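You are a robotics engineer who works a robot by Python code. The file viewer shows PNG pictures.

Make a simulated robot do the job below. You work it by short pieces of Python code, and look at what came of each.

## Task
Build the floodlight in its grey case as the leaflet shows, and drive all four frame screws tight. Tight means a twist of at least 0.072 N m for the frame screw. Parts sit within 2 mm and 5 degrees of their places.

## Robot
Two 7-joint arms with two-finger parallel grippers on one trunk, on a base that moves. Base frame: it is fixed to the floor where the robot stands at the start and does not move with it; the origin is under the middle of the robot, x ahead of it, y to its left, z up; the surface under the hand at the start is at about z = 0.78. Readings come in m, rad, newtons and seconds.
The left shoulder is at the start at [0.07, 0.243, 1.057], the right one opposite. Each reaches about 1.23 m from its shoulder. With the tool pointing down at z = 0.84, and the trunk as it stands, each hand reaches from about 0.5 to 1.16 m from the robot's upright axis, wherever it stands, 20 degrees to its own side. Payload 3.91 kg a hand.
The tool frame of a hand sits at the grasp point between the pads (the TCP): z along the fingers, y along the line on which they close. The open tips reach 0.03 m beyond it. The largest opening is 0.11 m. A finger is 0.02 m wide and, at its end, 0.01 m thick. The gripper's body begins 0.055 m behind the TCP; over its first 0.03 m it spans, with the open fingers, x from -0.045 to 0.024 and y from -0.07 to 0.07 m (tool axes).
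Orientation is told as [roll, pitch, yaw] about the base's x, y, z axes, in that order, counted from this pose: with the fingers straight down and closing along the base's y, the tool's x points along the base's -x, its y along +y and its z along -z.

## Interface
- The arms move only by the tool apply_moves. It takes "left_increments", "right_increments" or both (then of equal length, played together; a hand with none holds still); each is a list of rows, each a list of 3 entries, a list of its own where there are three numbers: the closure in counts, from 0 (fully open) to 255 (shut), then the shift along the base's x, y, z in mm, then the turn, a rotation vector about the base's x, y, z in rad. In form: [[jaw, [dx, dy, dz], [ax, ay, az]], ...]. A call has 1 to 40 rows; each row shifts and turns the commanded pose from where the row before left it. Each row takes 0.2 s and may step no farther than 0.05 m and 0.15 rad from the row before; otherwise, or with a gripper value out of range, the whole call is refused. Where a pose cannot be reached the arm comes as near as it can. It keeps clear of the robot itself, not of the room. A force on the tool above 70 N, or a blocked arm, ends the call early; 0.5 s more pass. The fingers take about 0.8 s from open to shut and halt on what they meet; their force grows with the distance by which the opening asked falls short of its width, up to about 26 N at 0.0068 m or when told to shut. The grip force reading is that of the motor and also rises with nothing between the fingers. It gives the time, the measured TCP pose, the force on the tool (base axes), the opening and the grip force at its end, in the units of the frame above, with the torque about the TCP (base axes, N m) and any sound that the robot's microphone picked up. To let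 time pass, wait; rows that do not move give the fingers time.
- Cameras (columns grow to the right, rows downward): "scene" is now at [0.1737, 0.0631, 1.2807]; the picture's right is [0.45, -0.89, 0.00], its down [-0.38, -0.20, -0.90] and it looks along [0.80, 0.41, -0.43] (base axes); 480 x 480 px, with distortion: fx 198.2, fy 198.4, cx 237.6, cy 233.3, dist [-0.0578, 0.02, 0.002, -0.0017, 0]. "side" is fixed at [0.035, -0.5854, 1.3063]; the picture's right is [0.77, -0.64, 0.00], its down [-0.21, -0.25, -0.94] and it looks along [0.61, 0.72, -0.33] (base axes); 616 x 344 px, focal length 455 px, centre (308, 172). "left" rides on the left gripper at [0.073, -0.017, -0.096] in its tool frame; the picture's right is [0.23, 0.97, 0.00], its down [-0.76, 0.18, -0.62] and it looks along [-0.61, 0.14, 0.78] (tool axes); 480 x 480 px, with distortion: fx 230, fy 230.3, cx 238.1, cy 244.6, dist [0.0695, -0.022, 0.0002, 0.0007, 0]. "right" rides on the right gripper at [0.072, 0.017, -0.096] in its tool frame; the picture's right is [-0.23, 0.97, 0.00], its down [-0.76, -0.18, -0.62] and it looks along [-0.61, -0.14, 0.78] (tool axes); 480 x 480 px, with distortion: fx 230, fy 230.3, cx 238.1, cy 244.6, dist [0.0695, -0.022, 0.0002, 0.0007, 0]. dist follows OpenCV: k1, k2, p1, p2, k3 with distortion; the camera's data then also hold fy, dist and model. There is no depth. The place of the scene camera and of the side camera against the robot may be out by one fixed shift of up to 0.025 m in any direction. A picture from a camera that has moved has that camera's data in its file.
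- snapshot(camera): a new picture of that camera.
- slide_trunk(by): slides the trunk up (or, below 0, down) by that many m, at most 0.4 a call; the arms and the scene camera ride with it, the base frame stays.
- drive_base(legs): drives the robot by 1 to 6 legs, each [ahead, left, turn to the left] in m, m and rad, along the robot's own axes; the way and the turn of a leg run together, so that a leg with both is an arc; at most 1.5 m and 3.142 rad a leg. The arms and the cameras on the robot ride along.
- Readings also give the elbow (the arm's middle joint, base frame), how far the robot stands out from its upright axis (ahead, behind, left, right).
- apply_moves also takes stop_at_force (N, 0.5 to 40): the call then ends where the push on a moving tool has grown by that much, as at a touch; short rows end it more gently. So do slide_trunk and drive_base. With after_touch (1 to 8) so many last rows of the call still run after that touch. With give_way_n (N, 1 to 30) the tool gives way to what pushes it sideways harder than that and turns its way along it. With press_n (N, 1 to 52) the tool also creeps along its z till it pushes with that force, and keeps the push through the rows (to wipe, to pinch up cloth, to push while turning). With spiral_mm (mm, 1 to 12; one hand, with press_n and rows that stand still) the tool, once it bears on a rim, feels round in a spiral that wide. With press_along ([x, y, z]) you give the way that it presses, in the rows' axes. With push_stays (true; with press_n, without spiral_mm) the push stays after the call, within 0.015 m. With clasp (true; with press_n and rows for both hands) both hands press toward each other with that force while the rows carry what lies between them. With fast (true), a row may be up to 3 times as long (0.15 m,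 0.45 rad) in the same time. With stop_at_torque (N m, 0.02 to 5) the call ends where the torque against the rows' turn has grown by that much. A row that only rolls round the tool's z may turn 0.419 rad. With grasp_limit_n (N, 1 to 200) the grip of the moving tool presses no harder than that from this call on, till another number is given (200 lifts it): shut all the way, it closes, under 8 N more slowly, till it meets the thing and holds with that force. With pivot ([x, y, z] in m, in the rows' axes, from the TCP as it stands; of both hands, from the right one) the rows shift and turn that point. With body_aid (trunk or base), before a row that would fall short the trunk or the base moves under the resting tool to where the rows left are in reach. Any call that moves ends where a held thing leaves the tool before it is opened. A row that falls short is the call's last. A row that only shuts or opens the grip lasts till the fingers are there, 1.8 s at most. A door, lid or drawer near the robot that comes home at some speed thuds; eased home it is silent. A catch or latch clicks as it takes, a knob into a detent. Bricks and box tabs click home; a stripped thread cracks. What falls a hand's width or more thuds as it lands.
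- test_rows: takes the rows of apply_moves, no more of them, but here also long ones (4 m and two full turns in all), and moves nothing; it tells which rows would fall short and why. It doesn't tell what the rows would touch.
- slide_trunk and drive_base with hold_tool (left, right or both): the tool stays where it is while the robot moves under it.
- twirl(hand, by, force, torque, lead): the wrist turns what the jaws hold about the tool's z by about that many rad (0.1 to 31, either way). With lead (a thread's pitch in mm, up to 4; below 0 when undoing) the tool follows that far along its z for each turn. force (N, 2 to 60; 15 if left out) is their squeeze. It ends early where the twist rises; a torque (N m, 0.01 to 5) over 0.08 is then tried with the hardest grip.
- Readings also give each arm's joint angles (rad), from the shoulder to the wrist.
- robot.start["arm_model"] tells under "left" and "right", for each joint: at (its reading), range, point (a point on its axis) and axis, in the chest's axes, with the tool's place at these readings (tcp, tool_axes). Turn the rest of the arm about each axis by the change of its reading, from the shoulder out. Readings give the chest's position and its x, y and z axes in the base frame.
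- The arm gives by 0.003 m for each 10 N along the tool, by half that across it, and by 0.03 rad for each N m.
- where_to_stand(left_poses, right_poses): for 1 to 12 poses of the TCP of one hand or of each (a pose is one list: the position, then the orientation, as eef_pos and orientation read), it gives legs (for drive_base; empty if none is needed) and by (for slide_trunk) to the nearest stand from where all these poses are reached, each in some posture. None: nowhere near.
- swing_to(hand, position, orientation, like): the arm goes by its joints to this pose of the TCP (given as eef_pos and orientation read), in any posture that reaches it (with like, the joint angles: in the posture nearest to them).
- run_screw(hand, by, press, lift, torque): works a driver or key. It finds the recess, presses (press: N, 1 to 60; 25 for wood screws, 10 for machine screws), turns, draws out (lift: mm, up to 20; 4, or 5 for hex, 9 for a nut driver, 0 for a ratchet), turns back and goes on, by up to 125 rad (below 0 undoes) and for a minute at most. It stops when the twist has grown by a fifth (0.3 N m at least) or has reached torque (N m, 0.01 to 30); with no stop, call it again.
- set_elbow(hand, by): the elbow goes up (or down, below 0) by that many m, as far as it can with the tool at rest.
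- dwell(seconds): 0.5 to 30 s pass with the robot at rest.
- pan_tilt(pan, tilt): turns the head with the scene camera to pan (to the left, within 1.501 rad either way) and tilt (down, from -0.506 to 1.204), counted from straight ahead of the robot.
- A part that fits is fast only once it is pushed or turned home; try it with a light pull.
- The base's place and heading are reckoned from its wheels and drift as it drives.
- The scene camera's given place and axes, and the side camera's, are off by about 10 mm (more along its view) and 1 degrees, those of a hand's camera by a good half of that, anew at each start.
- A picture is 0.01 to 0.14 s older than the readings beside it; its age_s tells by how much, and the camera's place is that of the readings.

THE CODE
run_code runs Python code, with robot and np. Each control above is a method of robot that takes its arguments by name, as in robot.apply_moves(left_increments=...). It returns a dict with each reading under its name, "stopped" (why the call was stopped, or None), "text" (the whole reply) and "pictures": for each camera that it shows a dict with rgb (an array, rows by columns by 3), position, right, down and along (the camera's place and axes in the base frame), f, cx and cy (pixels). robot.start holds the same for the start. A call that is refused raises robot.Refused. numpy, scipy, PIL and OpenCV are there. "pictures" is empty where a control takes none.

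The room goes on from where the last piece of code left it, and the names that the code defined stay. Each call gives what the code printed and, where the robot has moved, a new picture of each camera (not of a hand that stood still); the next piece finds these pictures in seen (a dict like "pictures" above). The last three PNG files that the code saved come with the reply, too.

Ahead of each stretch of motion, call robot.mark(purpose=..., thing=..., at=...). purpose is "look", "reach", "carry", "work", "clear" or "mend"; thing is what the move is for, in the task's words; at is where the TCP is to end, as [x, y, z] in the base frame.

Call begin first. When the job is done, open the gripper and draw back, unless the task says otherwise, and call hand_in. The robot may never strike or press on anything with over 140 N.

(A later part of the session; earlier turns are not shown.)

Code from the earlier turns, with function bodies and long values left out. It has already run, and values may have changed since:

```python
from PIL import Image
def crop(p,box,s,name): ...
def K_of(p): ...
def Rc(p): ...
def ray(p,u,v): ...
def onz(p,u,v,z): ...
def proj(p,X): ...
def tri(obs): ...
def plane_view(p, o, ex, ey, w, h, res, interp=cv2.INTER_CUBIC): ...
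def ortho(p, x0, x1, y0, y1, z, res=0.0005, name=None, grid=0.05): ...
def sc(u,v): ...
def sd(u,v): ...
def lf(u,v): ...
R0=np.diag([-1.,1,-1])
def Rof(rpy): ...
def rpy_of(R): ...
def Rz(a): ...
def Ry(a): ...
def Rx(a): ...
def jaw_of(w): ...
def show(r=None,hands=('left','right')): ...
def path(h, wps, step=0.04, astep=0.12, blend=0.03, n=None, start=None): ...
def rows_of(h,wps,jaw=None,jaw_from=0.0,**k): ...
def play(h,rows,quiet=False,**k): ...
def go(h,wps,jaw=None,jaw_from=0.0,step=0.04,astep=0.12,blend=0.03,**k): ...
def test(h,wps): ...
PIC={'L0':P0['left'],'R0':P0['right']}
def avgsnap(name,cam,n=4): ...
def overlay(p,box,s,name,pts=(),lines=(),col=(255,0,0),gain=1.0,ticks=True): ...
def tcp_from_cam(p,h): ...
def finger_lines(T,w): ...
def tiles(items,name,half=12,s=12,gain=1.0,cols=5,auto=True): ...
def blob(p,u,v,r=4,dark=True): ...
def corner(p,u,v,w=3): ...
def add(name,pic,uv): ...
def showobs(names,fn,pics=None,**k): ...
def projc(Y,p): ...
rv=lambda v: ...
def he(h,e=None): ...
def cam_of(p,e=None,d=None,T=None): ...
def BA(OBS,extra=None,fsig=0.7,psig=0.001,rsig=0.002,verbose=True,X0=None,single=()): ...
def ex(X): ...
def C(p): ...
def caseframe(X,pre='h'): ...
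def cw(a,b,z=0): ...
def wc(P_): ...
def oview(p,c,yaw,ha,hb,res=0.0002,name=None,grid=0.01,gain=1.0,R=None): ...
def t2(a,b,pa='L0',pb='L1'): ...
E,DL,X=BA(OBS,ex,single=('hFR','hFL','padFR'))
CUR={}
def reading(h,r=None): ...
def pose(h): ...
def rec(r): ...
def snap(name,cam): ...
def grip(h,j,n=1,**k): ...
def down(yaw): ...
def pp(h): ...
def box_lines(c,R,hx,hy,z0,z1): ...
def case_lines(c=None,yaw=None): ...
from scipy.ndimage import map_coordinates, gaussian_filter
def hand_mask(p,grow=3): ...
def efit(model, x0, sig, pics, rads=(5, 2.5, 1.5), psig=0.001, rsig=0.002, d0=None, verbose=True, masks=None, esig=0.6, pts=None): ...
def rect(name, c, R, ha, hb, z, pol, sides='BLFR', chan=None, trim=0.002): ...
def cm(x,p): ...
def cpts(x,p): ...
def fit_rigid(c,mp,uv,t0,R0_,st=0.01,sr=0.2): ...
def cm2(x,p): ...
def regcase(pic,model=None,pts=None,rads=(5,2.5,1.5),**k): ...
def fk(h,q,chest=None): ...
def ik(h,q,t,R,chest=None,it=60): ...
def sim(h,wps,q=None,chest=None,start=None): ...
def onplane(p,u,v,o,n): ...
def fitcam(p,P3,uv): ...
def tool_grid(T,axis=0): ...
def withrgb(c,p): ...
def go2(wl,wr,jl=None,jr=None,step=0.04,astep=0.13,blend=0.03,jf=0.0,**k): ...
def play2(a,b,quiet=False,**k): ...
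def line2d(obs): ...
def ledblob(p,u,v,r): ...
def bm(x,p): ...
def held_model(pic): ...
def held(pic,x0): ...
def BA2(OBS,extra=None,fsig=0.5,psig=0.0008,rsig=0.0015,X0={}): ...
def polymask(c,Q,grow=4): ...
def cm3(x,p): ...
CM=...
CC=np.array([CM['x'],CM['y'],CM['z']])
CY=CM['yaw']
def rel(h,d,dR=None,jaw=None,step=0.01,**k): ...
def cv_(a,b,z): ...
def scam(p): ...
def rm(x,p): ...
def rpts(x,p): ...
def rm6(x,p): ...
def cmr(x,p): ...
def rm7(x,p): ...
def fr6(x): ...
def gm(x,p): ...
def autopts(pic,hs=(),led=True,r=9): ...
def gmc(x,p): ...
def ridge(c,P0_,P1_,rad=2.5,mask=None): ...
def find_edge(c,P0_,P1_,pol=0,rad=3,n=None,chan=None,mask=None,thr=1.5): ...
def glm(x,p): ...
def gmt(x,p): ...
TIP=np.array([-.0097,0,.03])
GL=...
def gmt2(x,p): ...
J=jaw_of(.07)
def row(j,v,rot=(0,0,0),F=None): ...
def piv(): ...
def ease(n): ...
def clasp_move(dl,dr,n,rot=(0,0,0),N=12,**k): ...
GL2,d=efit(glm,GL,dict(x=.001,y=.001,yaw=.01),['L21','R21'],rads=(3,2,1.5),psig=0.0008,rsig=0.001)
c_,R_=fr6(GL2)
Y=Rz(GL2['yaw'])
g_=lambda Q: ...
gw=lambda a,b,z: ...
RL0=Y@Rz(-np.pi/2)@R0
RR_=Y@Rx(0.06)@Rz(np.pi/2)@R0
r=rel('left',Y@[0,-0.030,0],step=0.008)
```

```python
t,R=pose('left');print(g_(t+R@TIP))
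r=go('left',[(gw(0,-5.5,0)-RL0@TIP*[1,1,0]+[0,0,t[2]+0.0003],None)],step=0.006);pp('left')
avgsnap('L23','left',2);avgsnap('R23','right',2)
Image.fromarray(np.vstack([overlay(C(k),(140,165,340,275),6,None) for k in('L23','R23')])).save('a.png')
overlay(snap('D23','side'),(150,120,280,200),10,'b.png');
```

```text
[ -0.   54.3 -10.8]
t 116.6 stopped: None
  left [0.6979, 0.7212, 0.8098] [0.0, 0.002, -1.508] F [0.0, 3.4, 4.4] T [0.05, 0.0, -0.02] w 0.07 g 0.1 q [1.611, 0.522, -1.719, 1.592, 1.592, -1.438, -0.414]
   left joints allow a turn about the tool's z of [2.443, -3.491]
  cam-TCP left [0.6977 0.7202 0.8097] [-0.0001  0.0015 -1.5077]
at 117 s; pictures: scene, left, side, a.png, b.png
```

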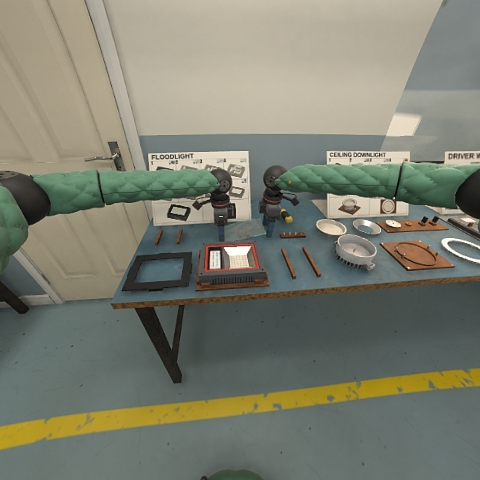

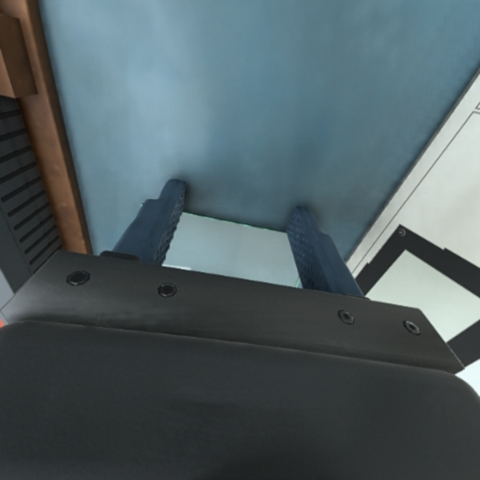

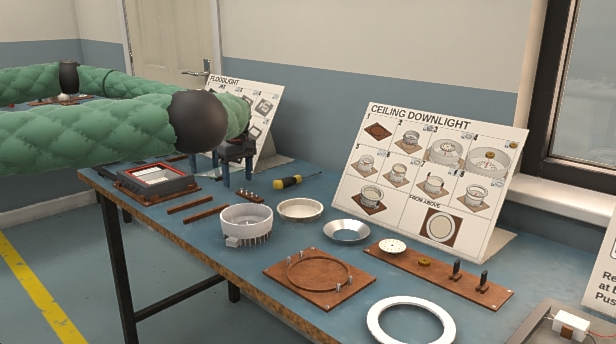

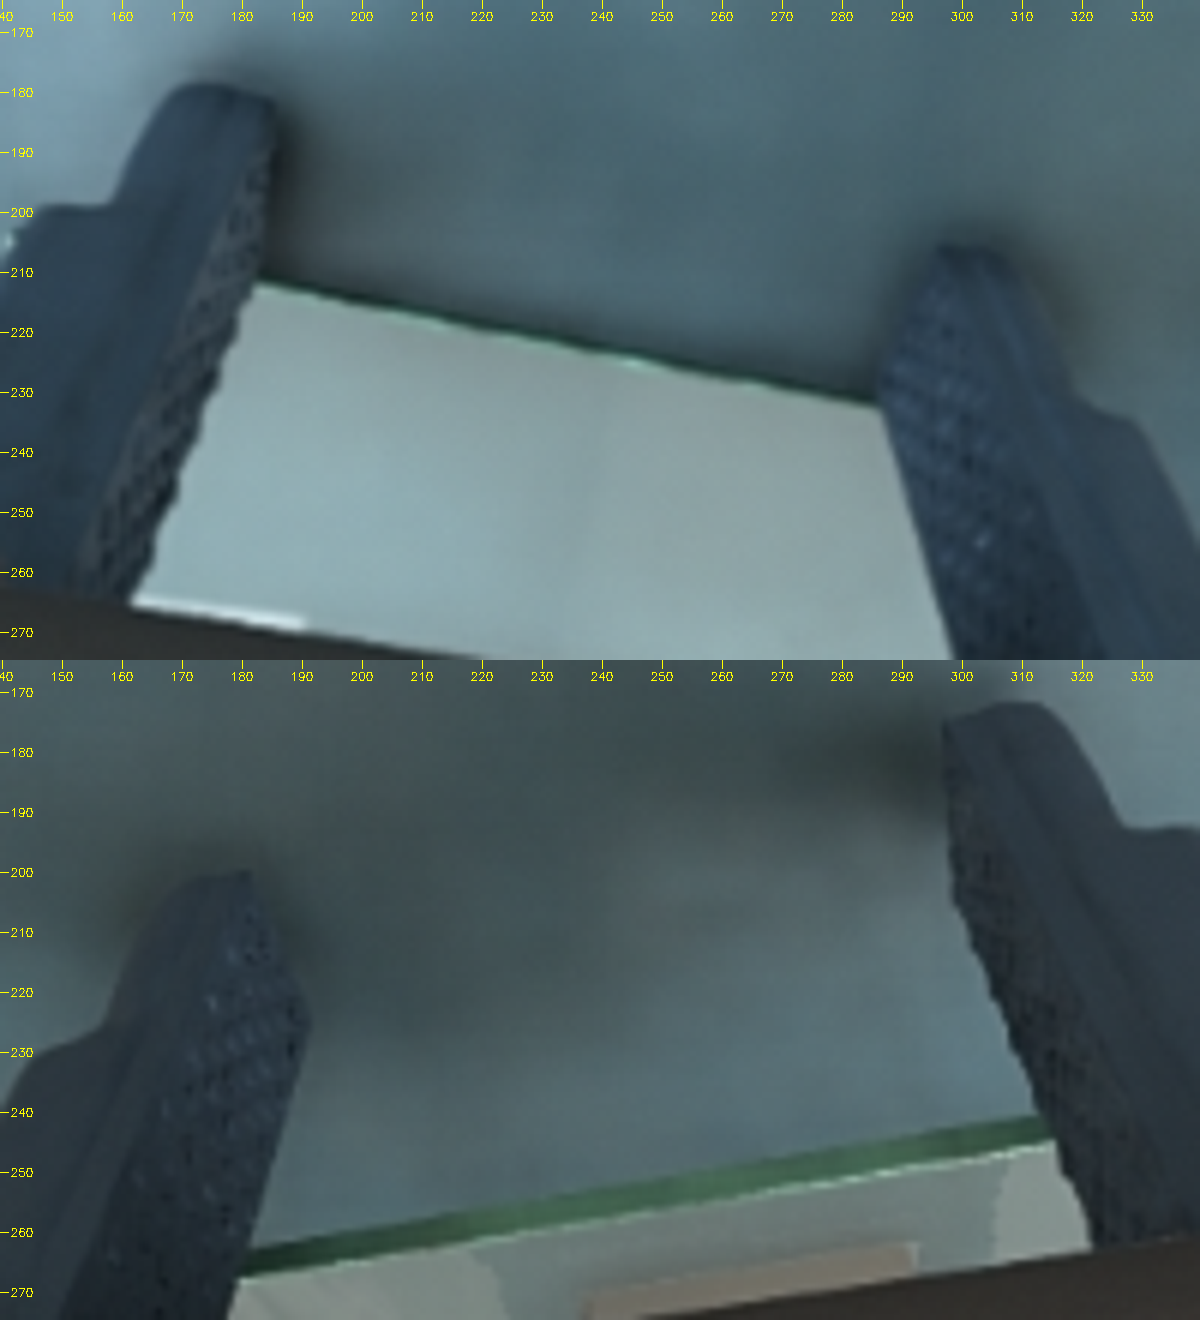

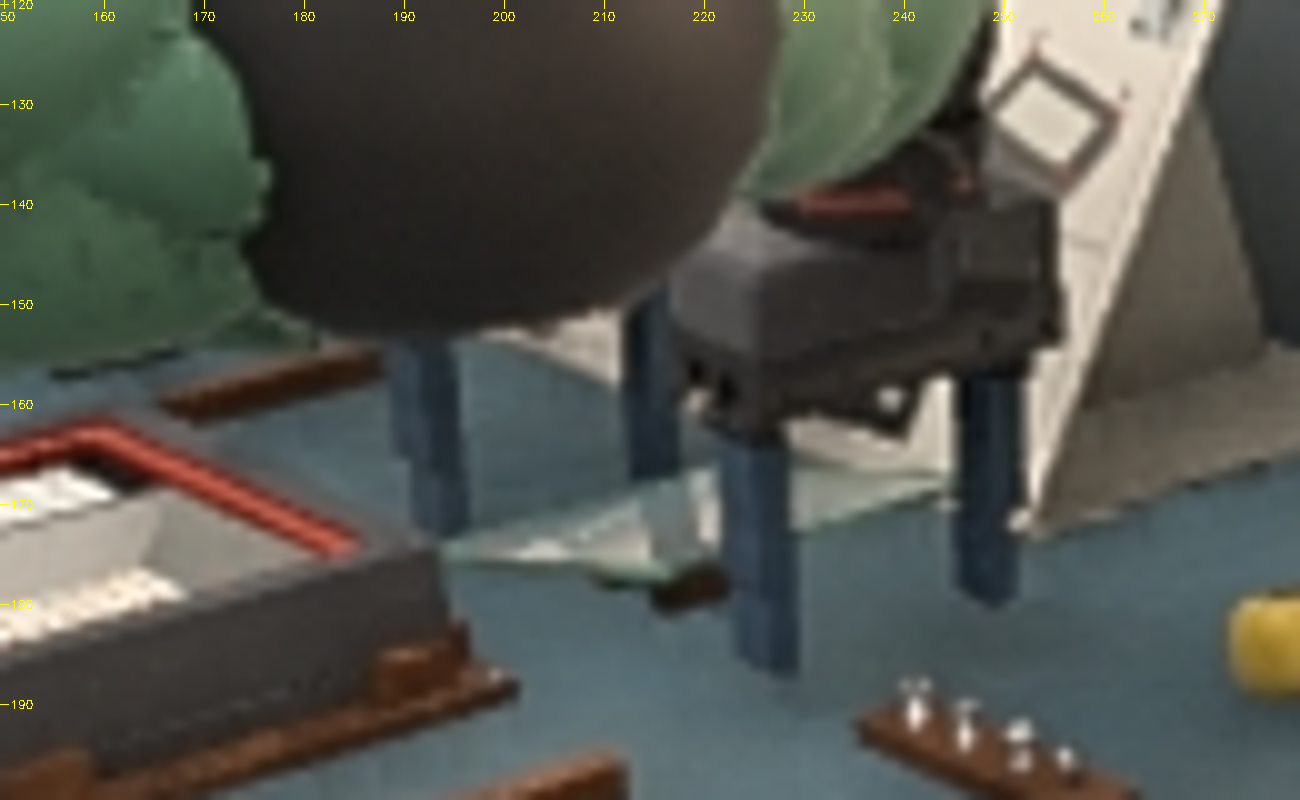

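```python
RL=Y@Rx(-0.06)@Rz(-np.pi/2)@R0
r=go('left',[(gw(0,-4.7,0.7895)-RL@TIP,RL),(gw(0,-2.0,0.7895)-RL@TIP,None)],step=0.003,blend=0.002);pp('left')
avgsnap('L24','left',2);avgsnap('R24','right',2)
Image.fromarray(np.vstack([overlay(C(k),(140,165,340,275),6,None) for k in('L24','R24')])).save('a.png')
overlay(snap('D23','side'),(150,120,280,200),10,'b.png')
q=gw(0,-84,0.7965)
GL3,d=efit(glm,{**GL2,'x':q[0],'y':q[1],'z':q[2],'rx':0,'ry':0},dict(x=.003,y=.003,z=.001,yaw=.02),['L24','R24'],rads=(4,2,1.5),psig=0.0008,rsig=0.001);DL.update(d)
print(g_(fr6(GL3)[0]))
for k in('L24','R24'):
    T=C(k)['T'];print(k,g_(T[0]+T[1]@TIP),T[0])
```

```text
t 118.2 stopped: None
  left [0.699, 0.7253, 0.8178] [0.001, -0.066, -1.524] F [-0.1, 0.5, 0.0] T [0.0, 0.0, 0.01] w 0.0701 g 0.0 q [1.6, 0.555, -1.688, 1.609, 1.607, -1.405, -0.445]
   left joints allow a turn about the tool's z of [2.443, -3.491]
  cam-TCP left [0.6988 0.7243 0.8171] [ 0.0017 -0.0623 -1.5235]
L24 [ 0.1  0.2 -0.1  0.  -0.   0. ] gB:1 -0.04~0.00 | gL:18 0.00~0.17
R24 [ 0.  -0.1 -0.1 -0.   0.  -0. ] gR:17 -0.00~0.13
x=701.92(1.05)  y=630.88(0.69)  z=796.79(0.68)  yaw=58.17(4.54)
[ -1.2 -85.2   6.7]
L24 [ 1.  -3.2 -2.4] [0.6989 0.7245 0.817 ]
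R24 [   0.8 -168.4   -0.8] [0.7092 0.5365 0.8186]
at 118 s; pictures: scene, left, side, a.png, b.png
```

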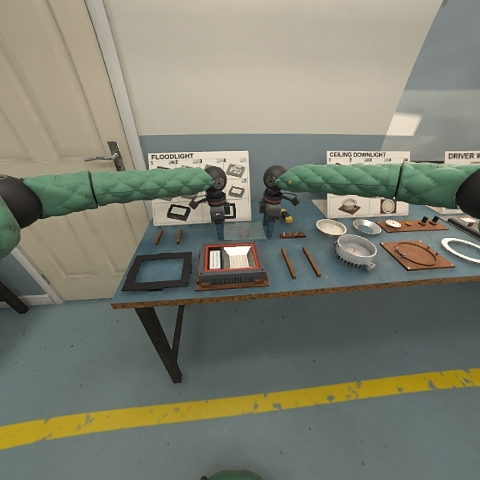

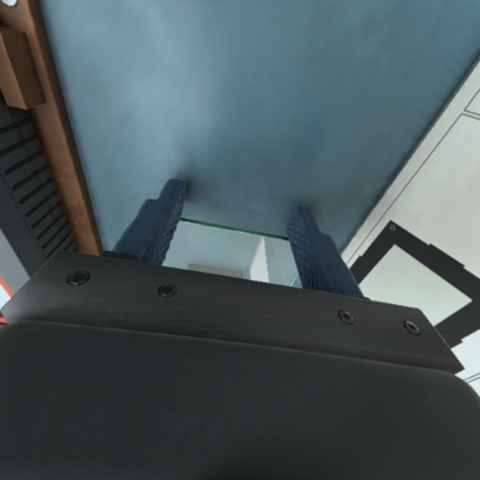

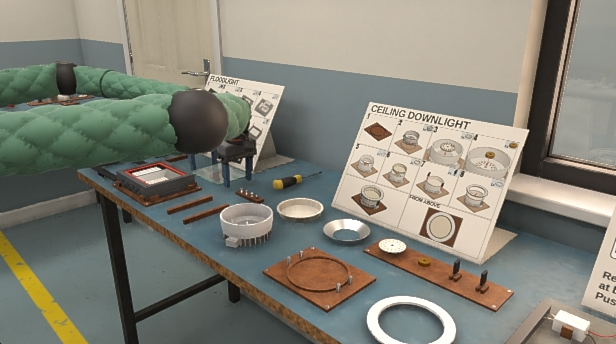

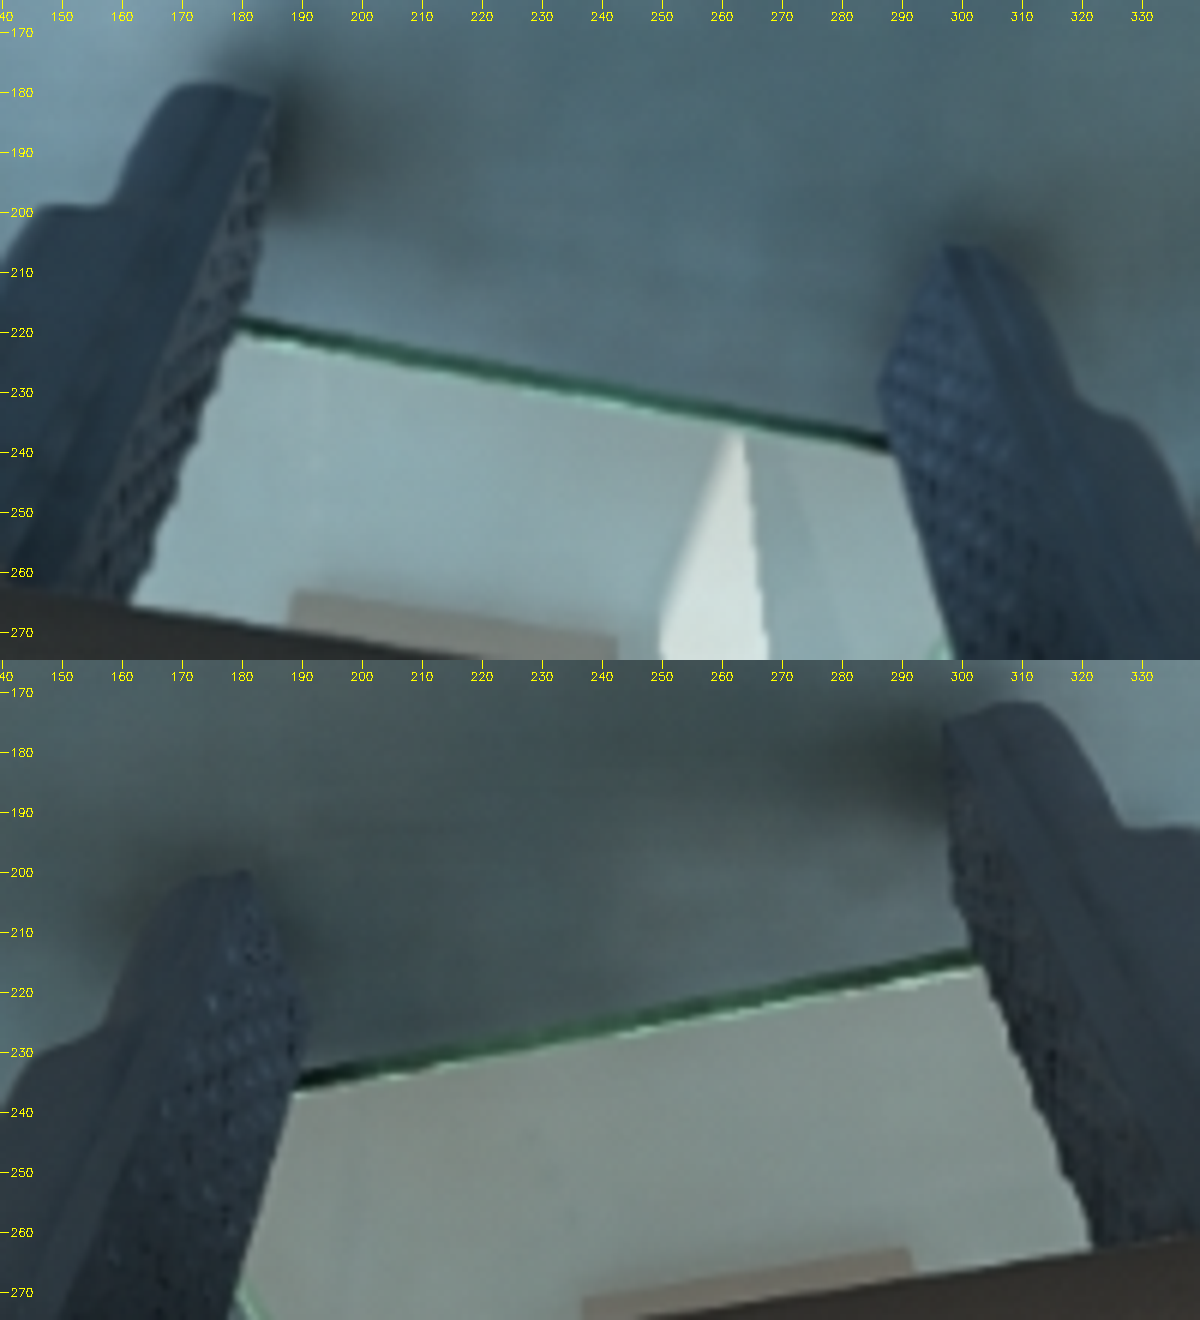

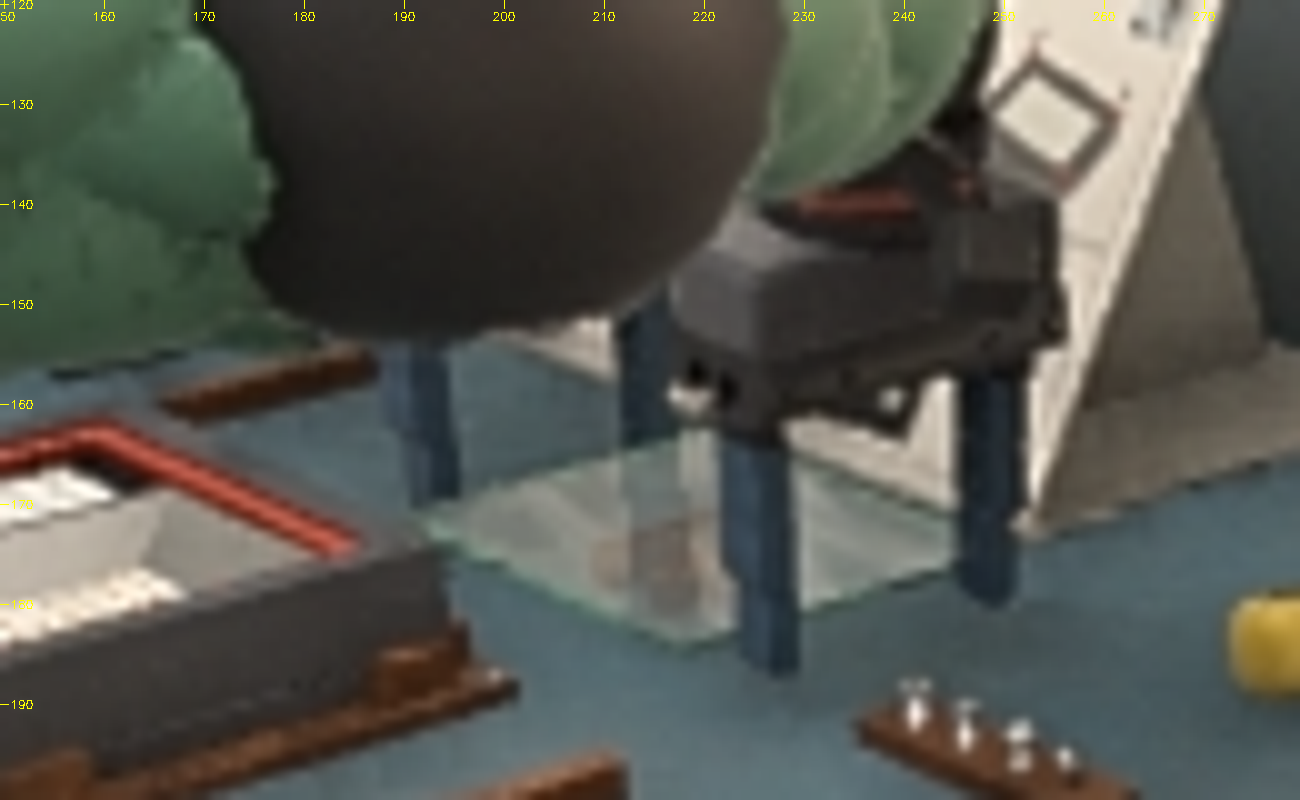

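```python
robot.mark(purpose='carry',thing='glass',at=list(cw(0,-0.089,0.031)))
r=play2([row(J,[-0.5,-1.3,1.0],[0,0,0.003],Y)]*2,[row(J,[-0.4,1.9,0.25],F=Y)]*2,quiet=True)
up=[row(J,[0,0,0])]*3+[row(J,[0,0,z]) for z in(0.5,1.5,2,2,1)]
r=play2(up,up,clasp=True,press_n=15,pivot=piv())
avgsnap('L25','left',2);avgsnap('R25','right',2);pp('left');pp('right')
Image.fromarray(np.vstack([overlay(C(k),(140,165,340,275),6,None) for k in('L25','R25')])).save('a.png')
overlay(snap('D23','side'),(150,120,280,200),10,'b.png');
```

```text
t 121.0 stopped: None
  left [0.6988, 0.722, 0.8273] [0.001, -0.05, -1.514] F [-0.5, 15.8, -0.7] T [0.38, 0.01, -0.05] w 0.0702 g 0.0 q [1.609, 0.545, -1.684, 1.606, 1.611, -1.426, -0.429]
  right [0.7074, 0.5418, 0.8257] [-0.003, -0.045, 1.629] F [1.6, -15.0, -0.6] T [-0.41, 0.0, 0.01] w 0.0694 g 0.1 q [1.707, 0.581, -1.829, 1.585, -1.442, 1.344, 2.463]
   left joints allow a turn about the tool's z of [2.443, -3.491]
   right joints allow a turn about the tool's z of [0.524, -5.411]
  cam-TCP left [0.6981 0.721  0.8258] [-0.0006 -0.0464 -1.5128]
  cam-TCP right [0.7075 0.5412 0.8253] [-0.004  -0.045   1.6288]
at 121 s; pictures: scene, right, left, side, a.png, b.png
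```

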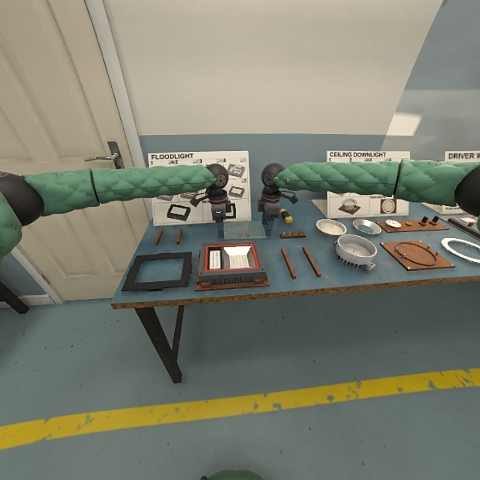

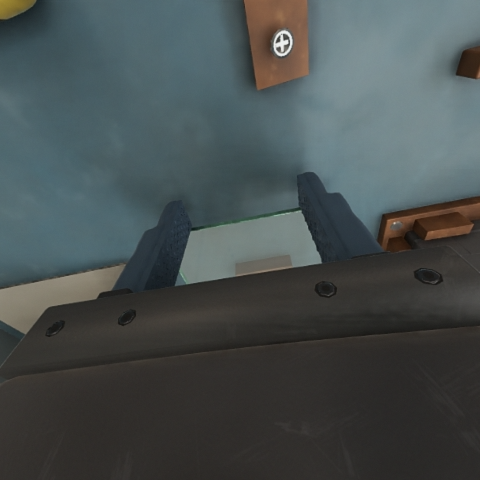

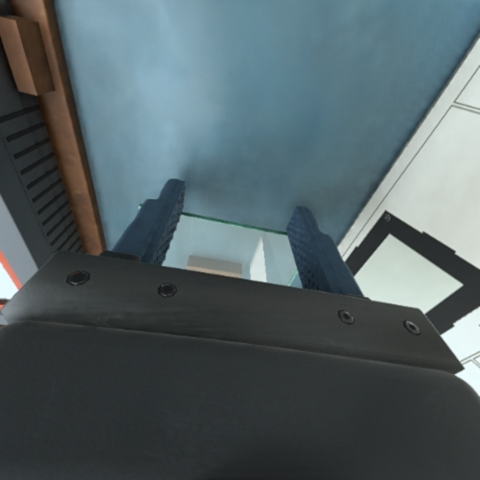

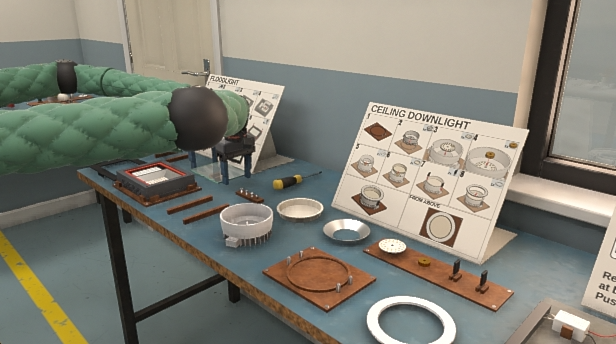

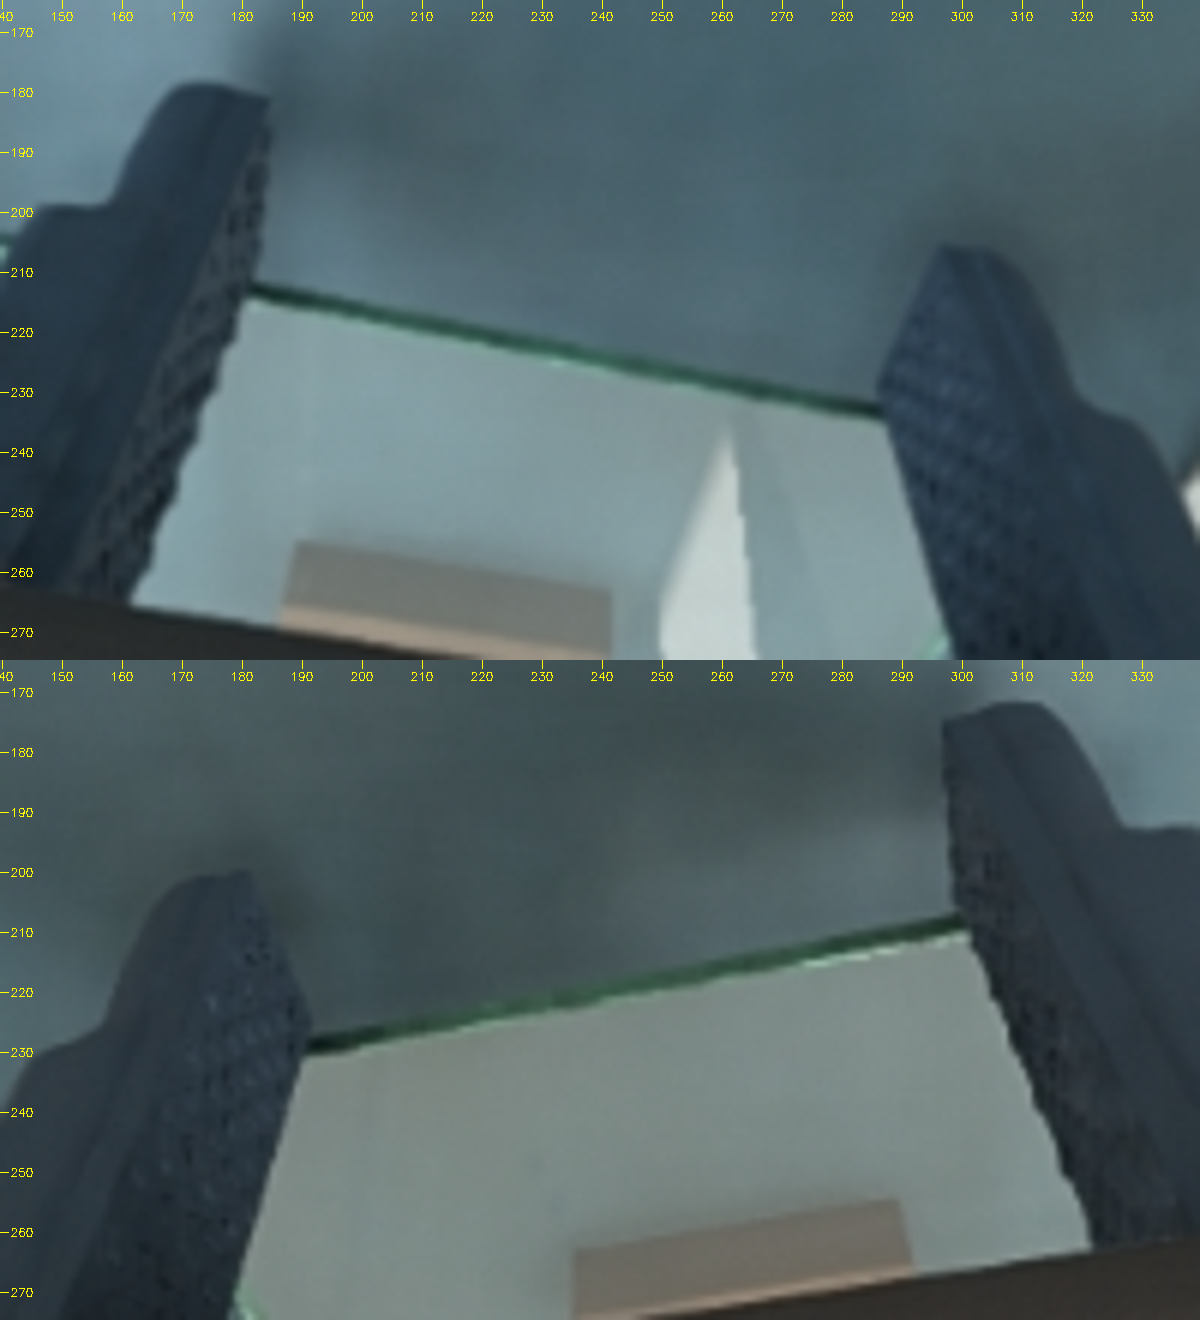

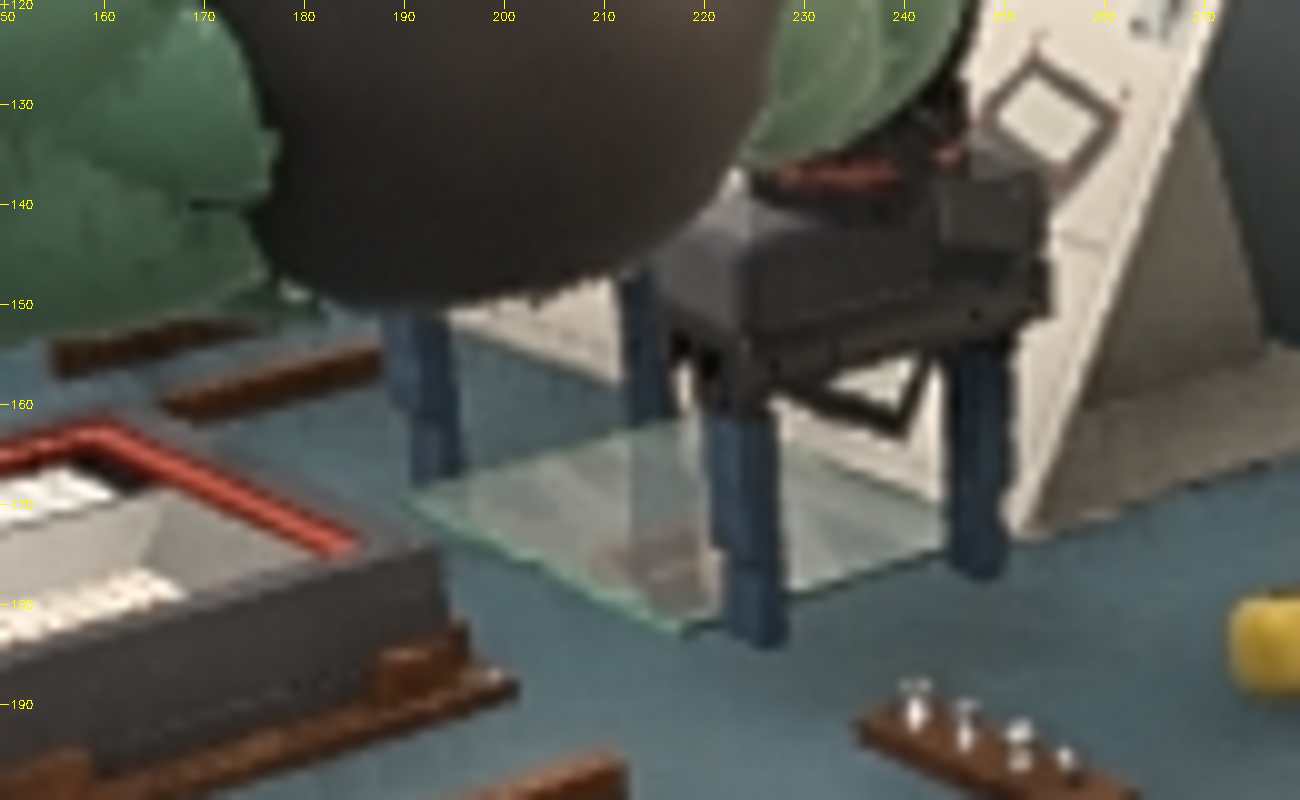

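```python
def edge_in_hand(pic):
    c=cam_of(pic);T=c['T'];m=ridge(c,T[0]+T[1]@[-.0105,-.03,.024],T[0]+T[1]@[-.0105,.03,.024],4)
    if len(m)<5: return None
    z=[(T[1].T@(onplane(c,u,v,T[0]+T[1]@[-.0108,0,0],T[1][:,0])-T[0])) for _,u,v,_,_ in m];z=np.array(z);return (np.polyfit(z[:,1],z[:,2],1)*1000).round(1)
print(edge_in_hand('L25'),edge_in_hand('R25'))
r=clasp_move([0,5,46],[0,5,46],10,N=15)
avgsnap('L26','left',2);avgsnap('R26','right',2);e1,e2=edge_in_hand('L26'),edge_in_hand('R26');print(e1,e2)
if r['left_ft_force'][1]>10 and e1 is not None and e2 is not None and e1[1]-edge_in_hand('L25')[1]<1 and e2[1]-edge_in_hand('R25')[1]<1:
    mid=(pose('left')[0]+pose('right')[0])/2+Y@[-.0012,0,0];dd=(cw(0,0,0.041)-mid)*1000;print(dd)
    r=clasp_move(dd,dd,16,rot=[0,0,CY-0.058],N=15)
    avgsnap('L27','left',3);avgsnap('R27','right',3);print(edge_in_hand('L27'),edge_in_hand('R27'));pp('left');pp('right')
    overlay(C('L27'),(60,120,420,310),4.2,'a.png',lines=[s[1:3] for s in cmr(CM,0)],col=(0,255,0));overlay(C('R27'),(60,120,420,310),4.2,'b.png',lines=[s[1:3] for s in cmr(CM,0)],col=(0,255,0))
```

```text
[-7.7 23.6] [-2.1 23.9]
t 123.3 stopped: None
  left [0.6981, 0.7277, 0.8714] [-0.001, -0.051, -1.514] F [-1.7, 13.7, 0.1] T [0.39, 0.09, -0.1] w 0.0702 g 0.5 q [1.644, 0.557, -1.648, 1.611, 1.642, -1.48, -0.436]
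  right [0.707, 0.5472, 0.8715] [-0.004, -0.047, 1.626] F [2.5, -14.0, -1.2] T [-0.39, -0.09, -0.01] w 0.0694 g 0.2 q [1.747, 0.579, -1.799, 1.587, -1.408, 1.393, 2.466]
   left joints allow a turn about the tool's z of [2.443, -3.491]
   right joints allow a turn about the tool's z of [0.524, -5.411]
[-4.6 23.5] [ 0.3 24. ]
[-187.3689   45.0803   -0.8755]
t 126.9 stopped: None
  left [0.5081, 0.7718, 0.8722] [0.002, -0.051, -1.499] F [-1.2, 13.7, -0.6] T [0.39, 0.01, -0.05] w 0.0702 g 0.6 q [1.623, 0.78, -1.611, 2.105, 1.597, -1.496, -0.15]
  right [0.5213, 0.592, 0.8699] [-0.005, -0.049, 1.64] F [0.2, -13.5, -1.0] T [-0.39, -0.05, 0.11] w 0.0694 g 0.3 q [1.77, 0.67, -1.785, 2.039, -1.471, 1.372, 2.817]
   left joints allow a turn about the tool's z of [2.793, -3.142]
   right joints allow a turn about the tool's z of [0.175, -5.76]
[-2.  23.1] [-36.6  24. ]
  cam-TCP left [0.5092 0.7721 0.8719] [ 0.0027 -0.0511 -1.5009]
  cam-TCP right [0.5209 0.5919 0.8701] [-0.0065 -0.0466  1.6408]
at 127 s; pictures: scene, right, left, side, a.png, b.png
```

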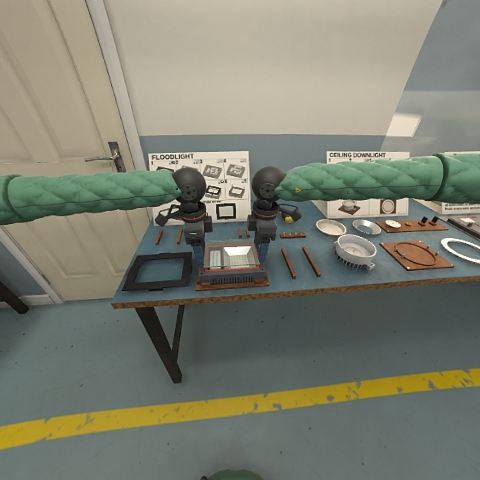

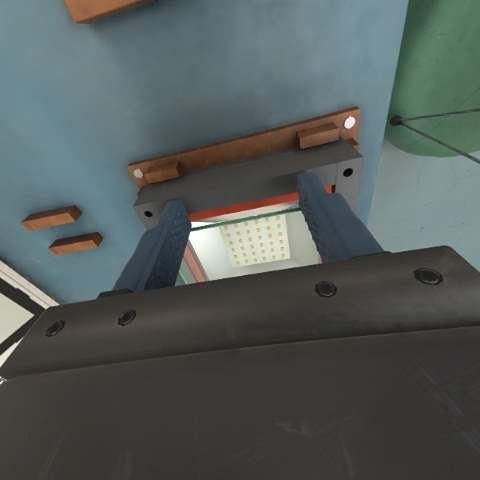

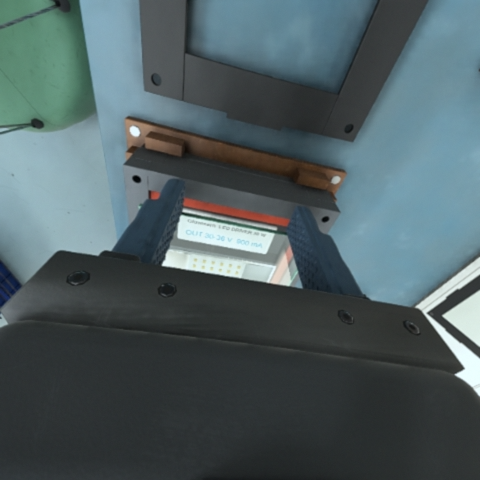

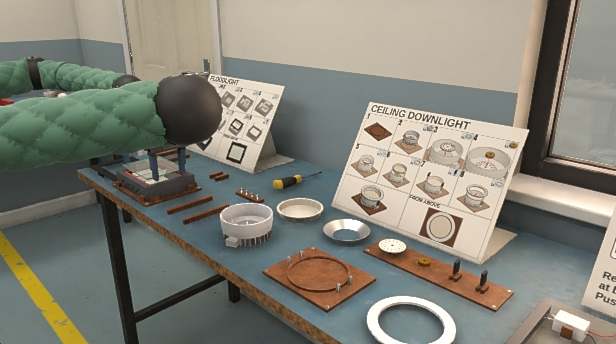

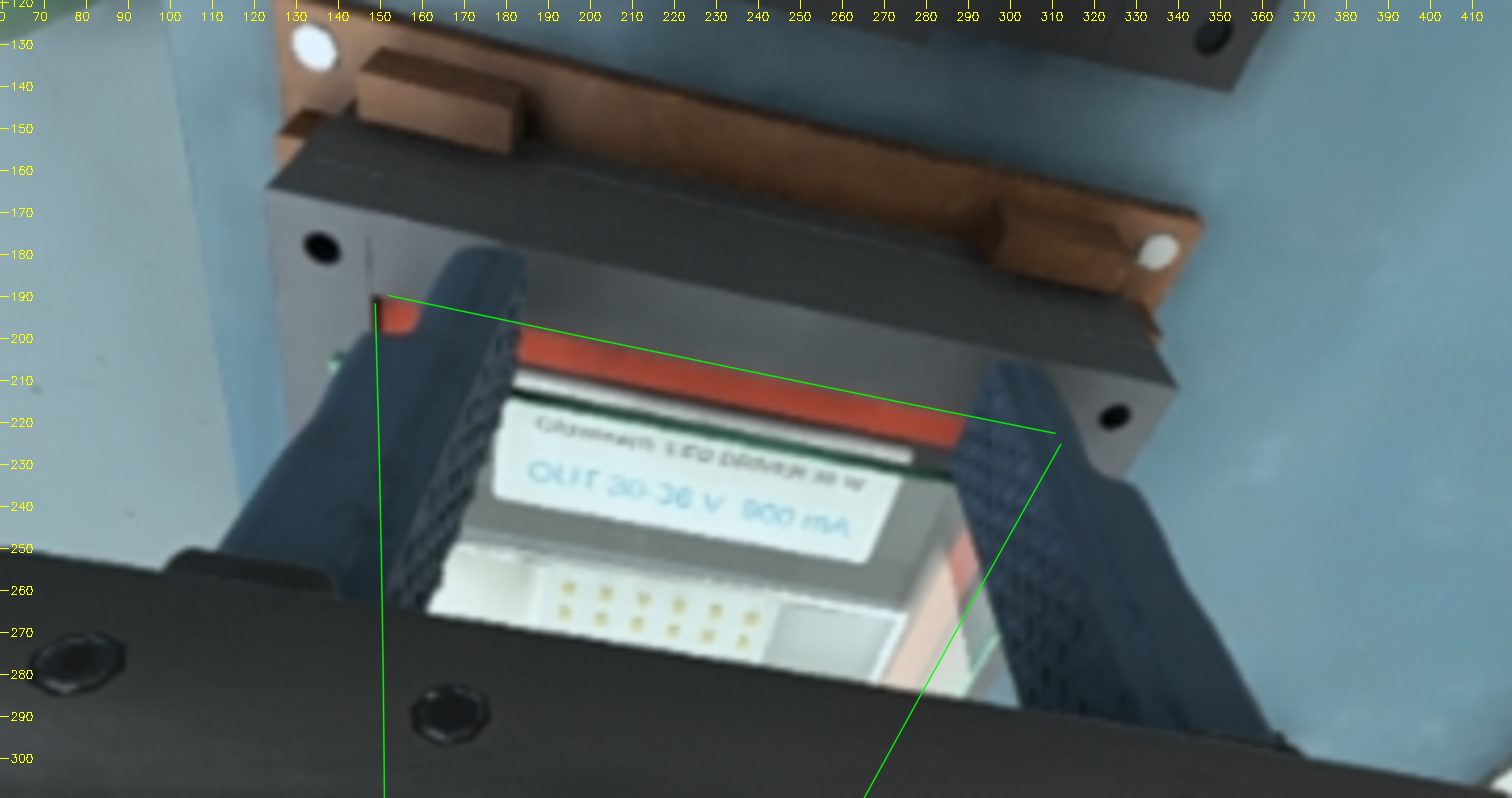

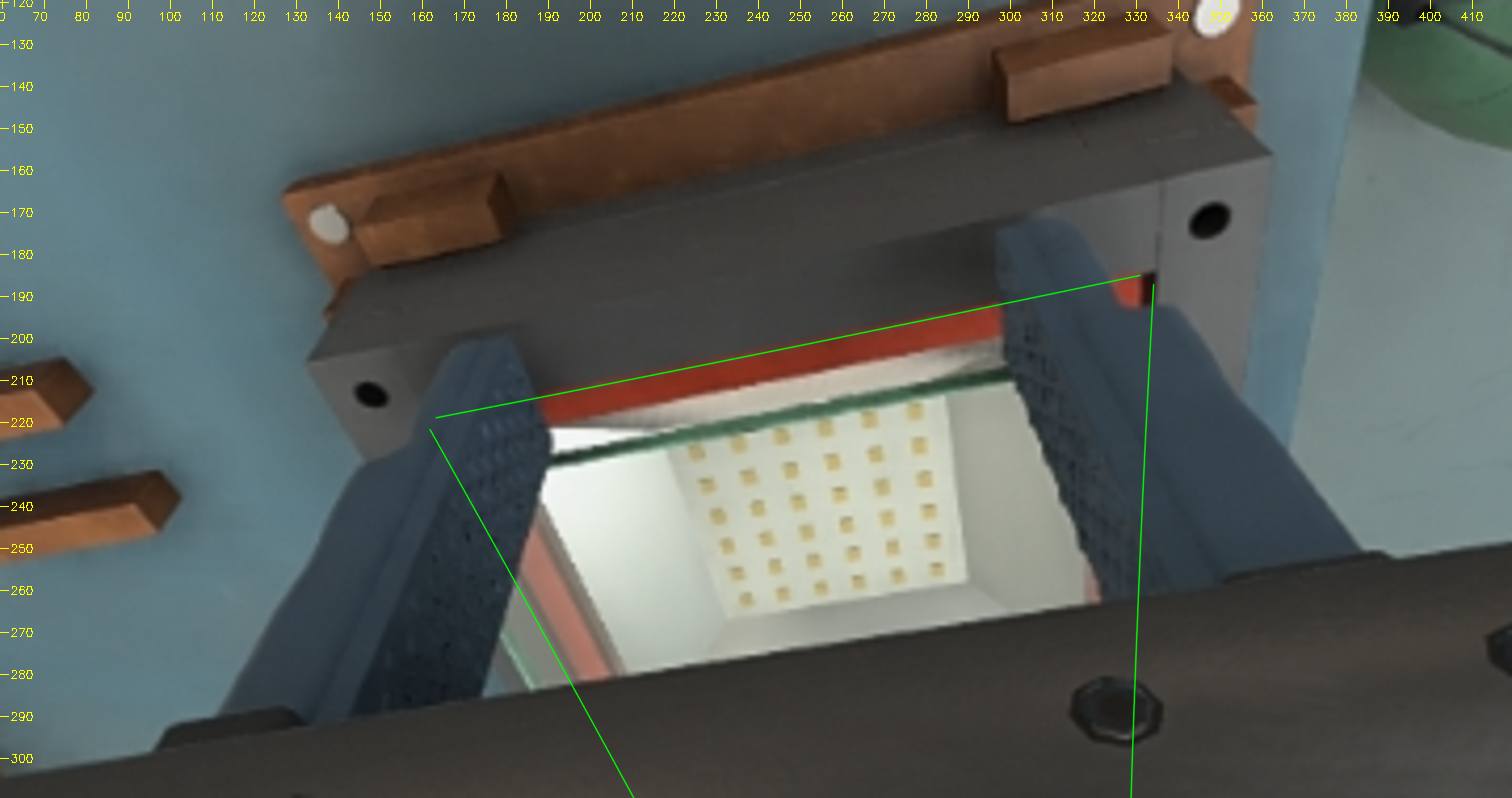

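```python
def regholes(pic,hs,r=5.5,z=0.0):
    c=C(pic);o=[]
    for sa,sb in hs:
        Q=cw(sa*CM['ha'],sb*CM['hb'],z);uv=proj(c,Q)[0];rr=230*0.0026/np.linalg.norm(Q-c['position'])*1.25+2
        uv=blob(pic,*uv,rr+2);o.append(('h%d%d'%(sa,sb),Q,blob(pic,*uv,rr)))
    regcase(pic,lambda x,p:[],pts=lambda x,p:o,rads=(1,))
def ridge_pts(pic,u0,v0,u1,v1):
    g=PIC[pic]['rgb'].astype(float);g=g[:,:,1]*1.5-g[:,:,0]*0.7;o=[]
    for v in range(v0,v1+1,2):
        u=u0+(u1-u0)*(v-v0)/(v1-v0);s=np.arange(u-2.5,u+2.5,.1);pr=map_coordinates(g,[s*0+v,s],order=3);o.append((s[np.argmax(pr)],v))
    return o
def glass_fit(lp,rp):
    regholes(lp,[(1,1),(-1,1)]);regholes(rp,[(1,-1),(-1,-1)]);res={}
    for k,zt,pts in((lp,.0233,ridge_pts(lp,295.5,273,290,282)),(rp,.024,ridge_pts(rp,181,273,185.5,281))):
        T=C(k)['T'];e=wc(T[0]+T[1]@[-.0103,0,zt]);B=np.array([wc(onz(C(k),u,v,CC[2]+e[2])) for u,v in pts])
        print(k,'edge',(e*1000).round(2),'back ridge',(B.mean(0)*1000).round(2),(B[:,0].std()*1000).round(2));res[k]=(e,B.mean(0))
    print('FL corner',wc(onz(C(lp),138.6,206.3,CC[2]+res[lp][0][2]))*1000)
    bl,br=res[lp][1],res[rp][1];a=(bl[0]+br[0])/2-.05865;b=(res[lp][0][1]+res[rp][0][1])/2;yaw=-(bl[0]-br[0])/(bl[1]-br[1])
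    print('glass a %.2f b %.2f yaw %.4f'%(a*1e3,b*1e3,yaw));return a,b,yaw
ga,gb,gy=glass_fit('L27','R27')
```

```text
L27 [ 0.6  0.3 -0.3 -0.   0.3  0.6] h11 [ 0.  -0.1] | h-11 [-0.  0.]

TCP in case [ 1.12 90.98 42.07] [ 0.0024 -0.0511 -1.5003] yaw-CY -1.5705
R27 [ 0.4  0.4  0.2  0.  -0.1  0.1] h1-1 [0. 0.] | h-1-1 [-0. -0.]

TCP in case [ -0.03 -89.49  40.77] [-0.0066 -0.0466  1.641 ] yaw-CY 1.5707
L27 edge [ 1.18 79.5  19.33] back ridge [56.82 40.36 19.33] 0.75
R27 edge [  0.13 -78.08  17.27] back ridge [ 58.2  -35.82  17.27] 0.08
FL corner [-59.6779  79.686   19.3295]
glass a -1.14 b 0.71 yaw 0.0182
at 127 s; pictures: none, as the robot has not moved
```

```python
ims=[overlay(PIC['L27'],(275,260,310,295),16,None),overlay(PIC['L26'],(275,260,310,295),16,None),overlay(PIC['L27'],(125,190,160,225),16,None)]
Image.fromarray(np.hstack(ims)).save('a.png')
ims=[oview(C(k),cw(0,s*.055,z),CY,0.075,0.04,0.00015,None) for k,s,z in(('L27',1,.0193),('R27',-1,.0173))]
Image.fromarray(np.hstack(ims)).save('b.png')
print([wc(onz(C('L27'),u,v,CC[2]+.0188))*1000 for u,v in ridge_pts('L26',296,272,291,282)])
```

```text
[array([57.7372, 46.1439, 18.8   ]), array([57.7373, 43.7181, 18.8   ]), array([57.89  , 41.2891, 18.8   ]), array([57.9672, 38.7986, 18.8   ]), array([58.045 , 36.2647, 18.8   ]), array([57.9658, 33.6462, 18.8   ])]
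at 127 s; pictures: a.png, b.png
```

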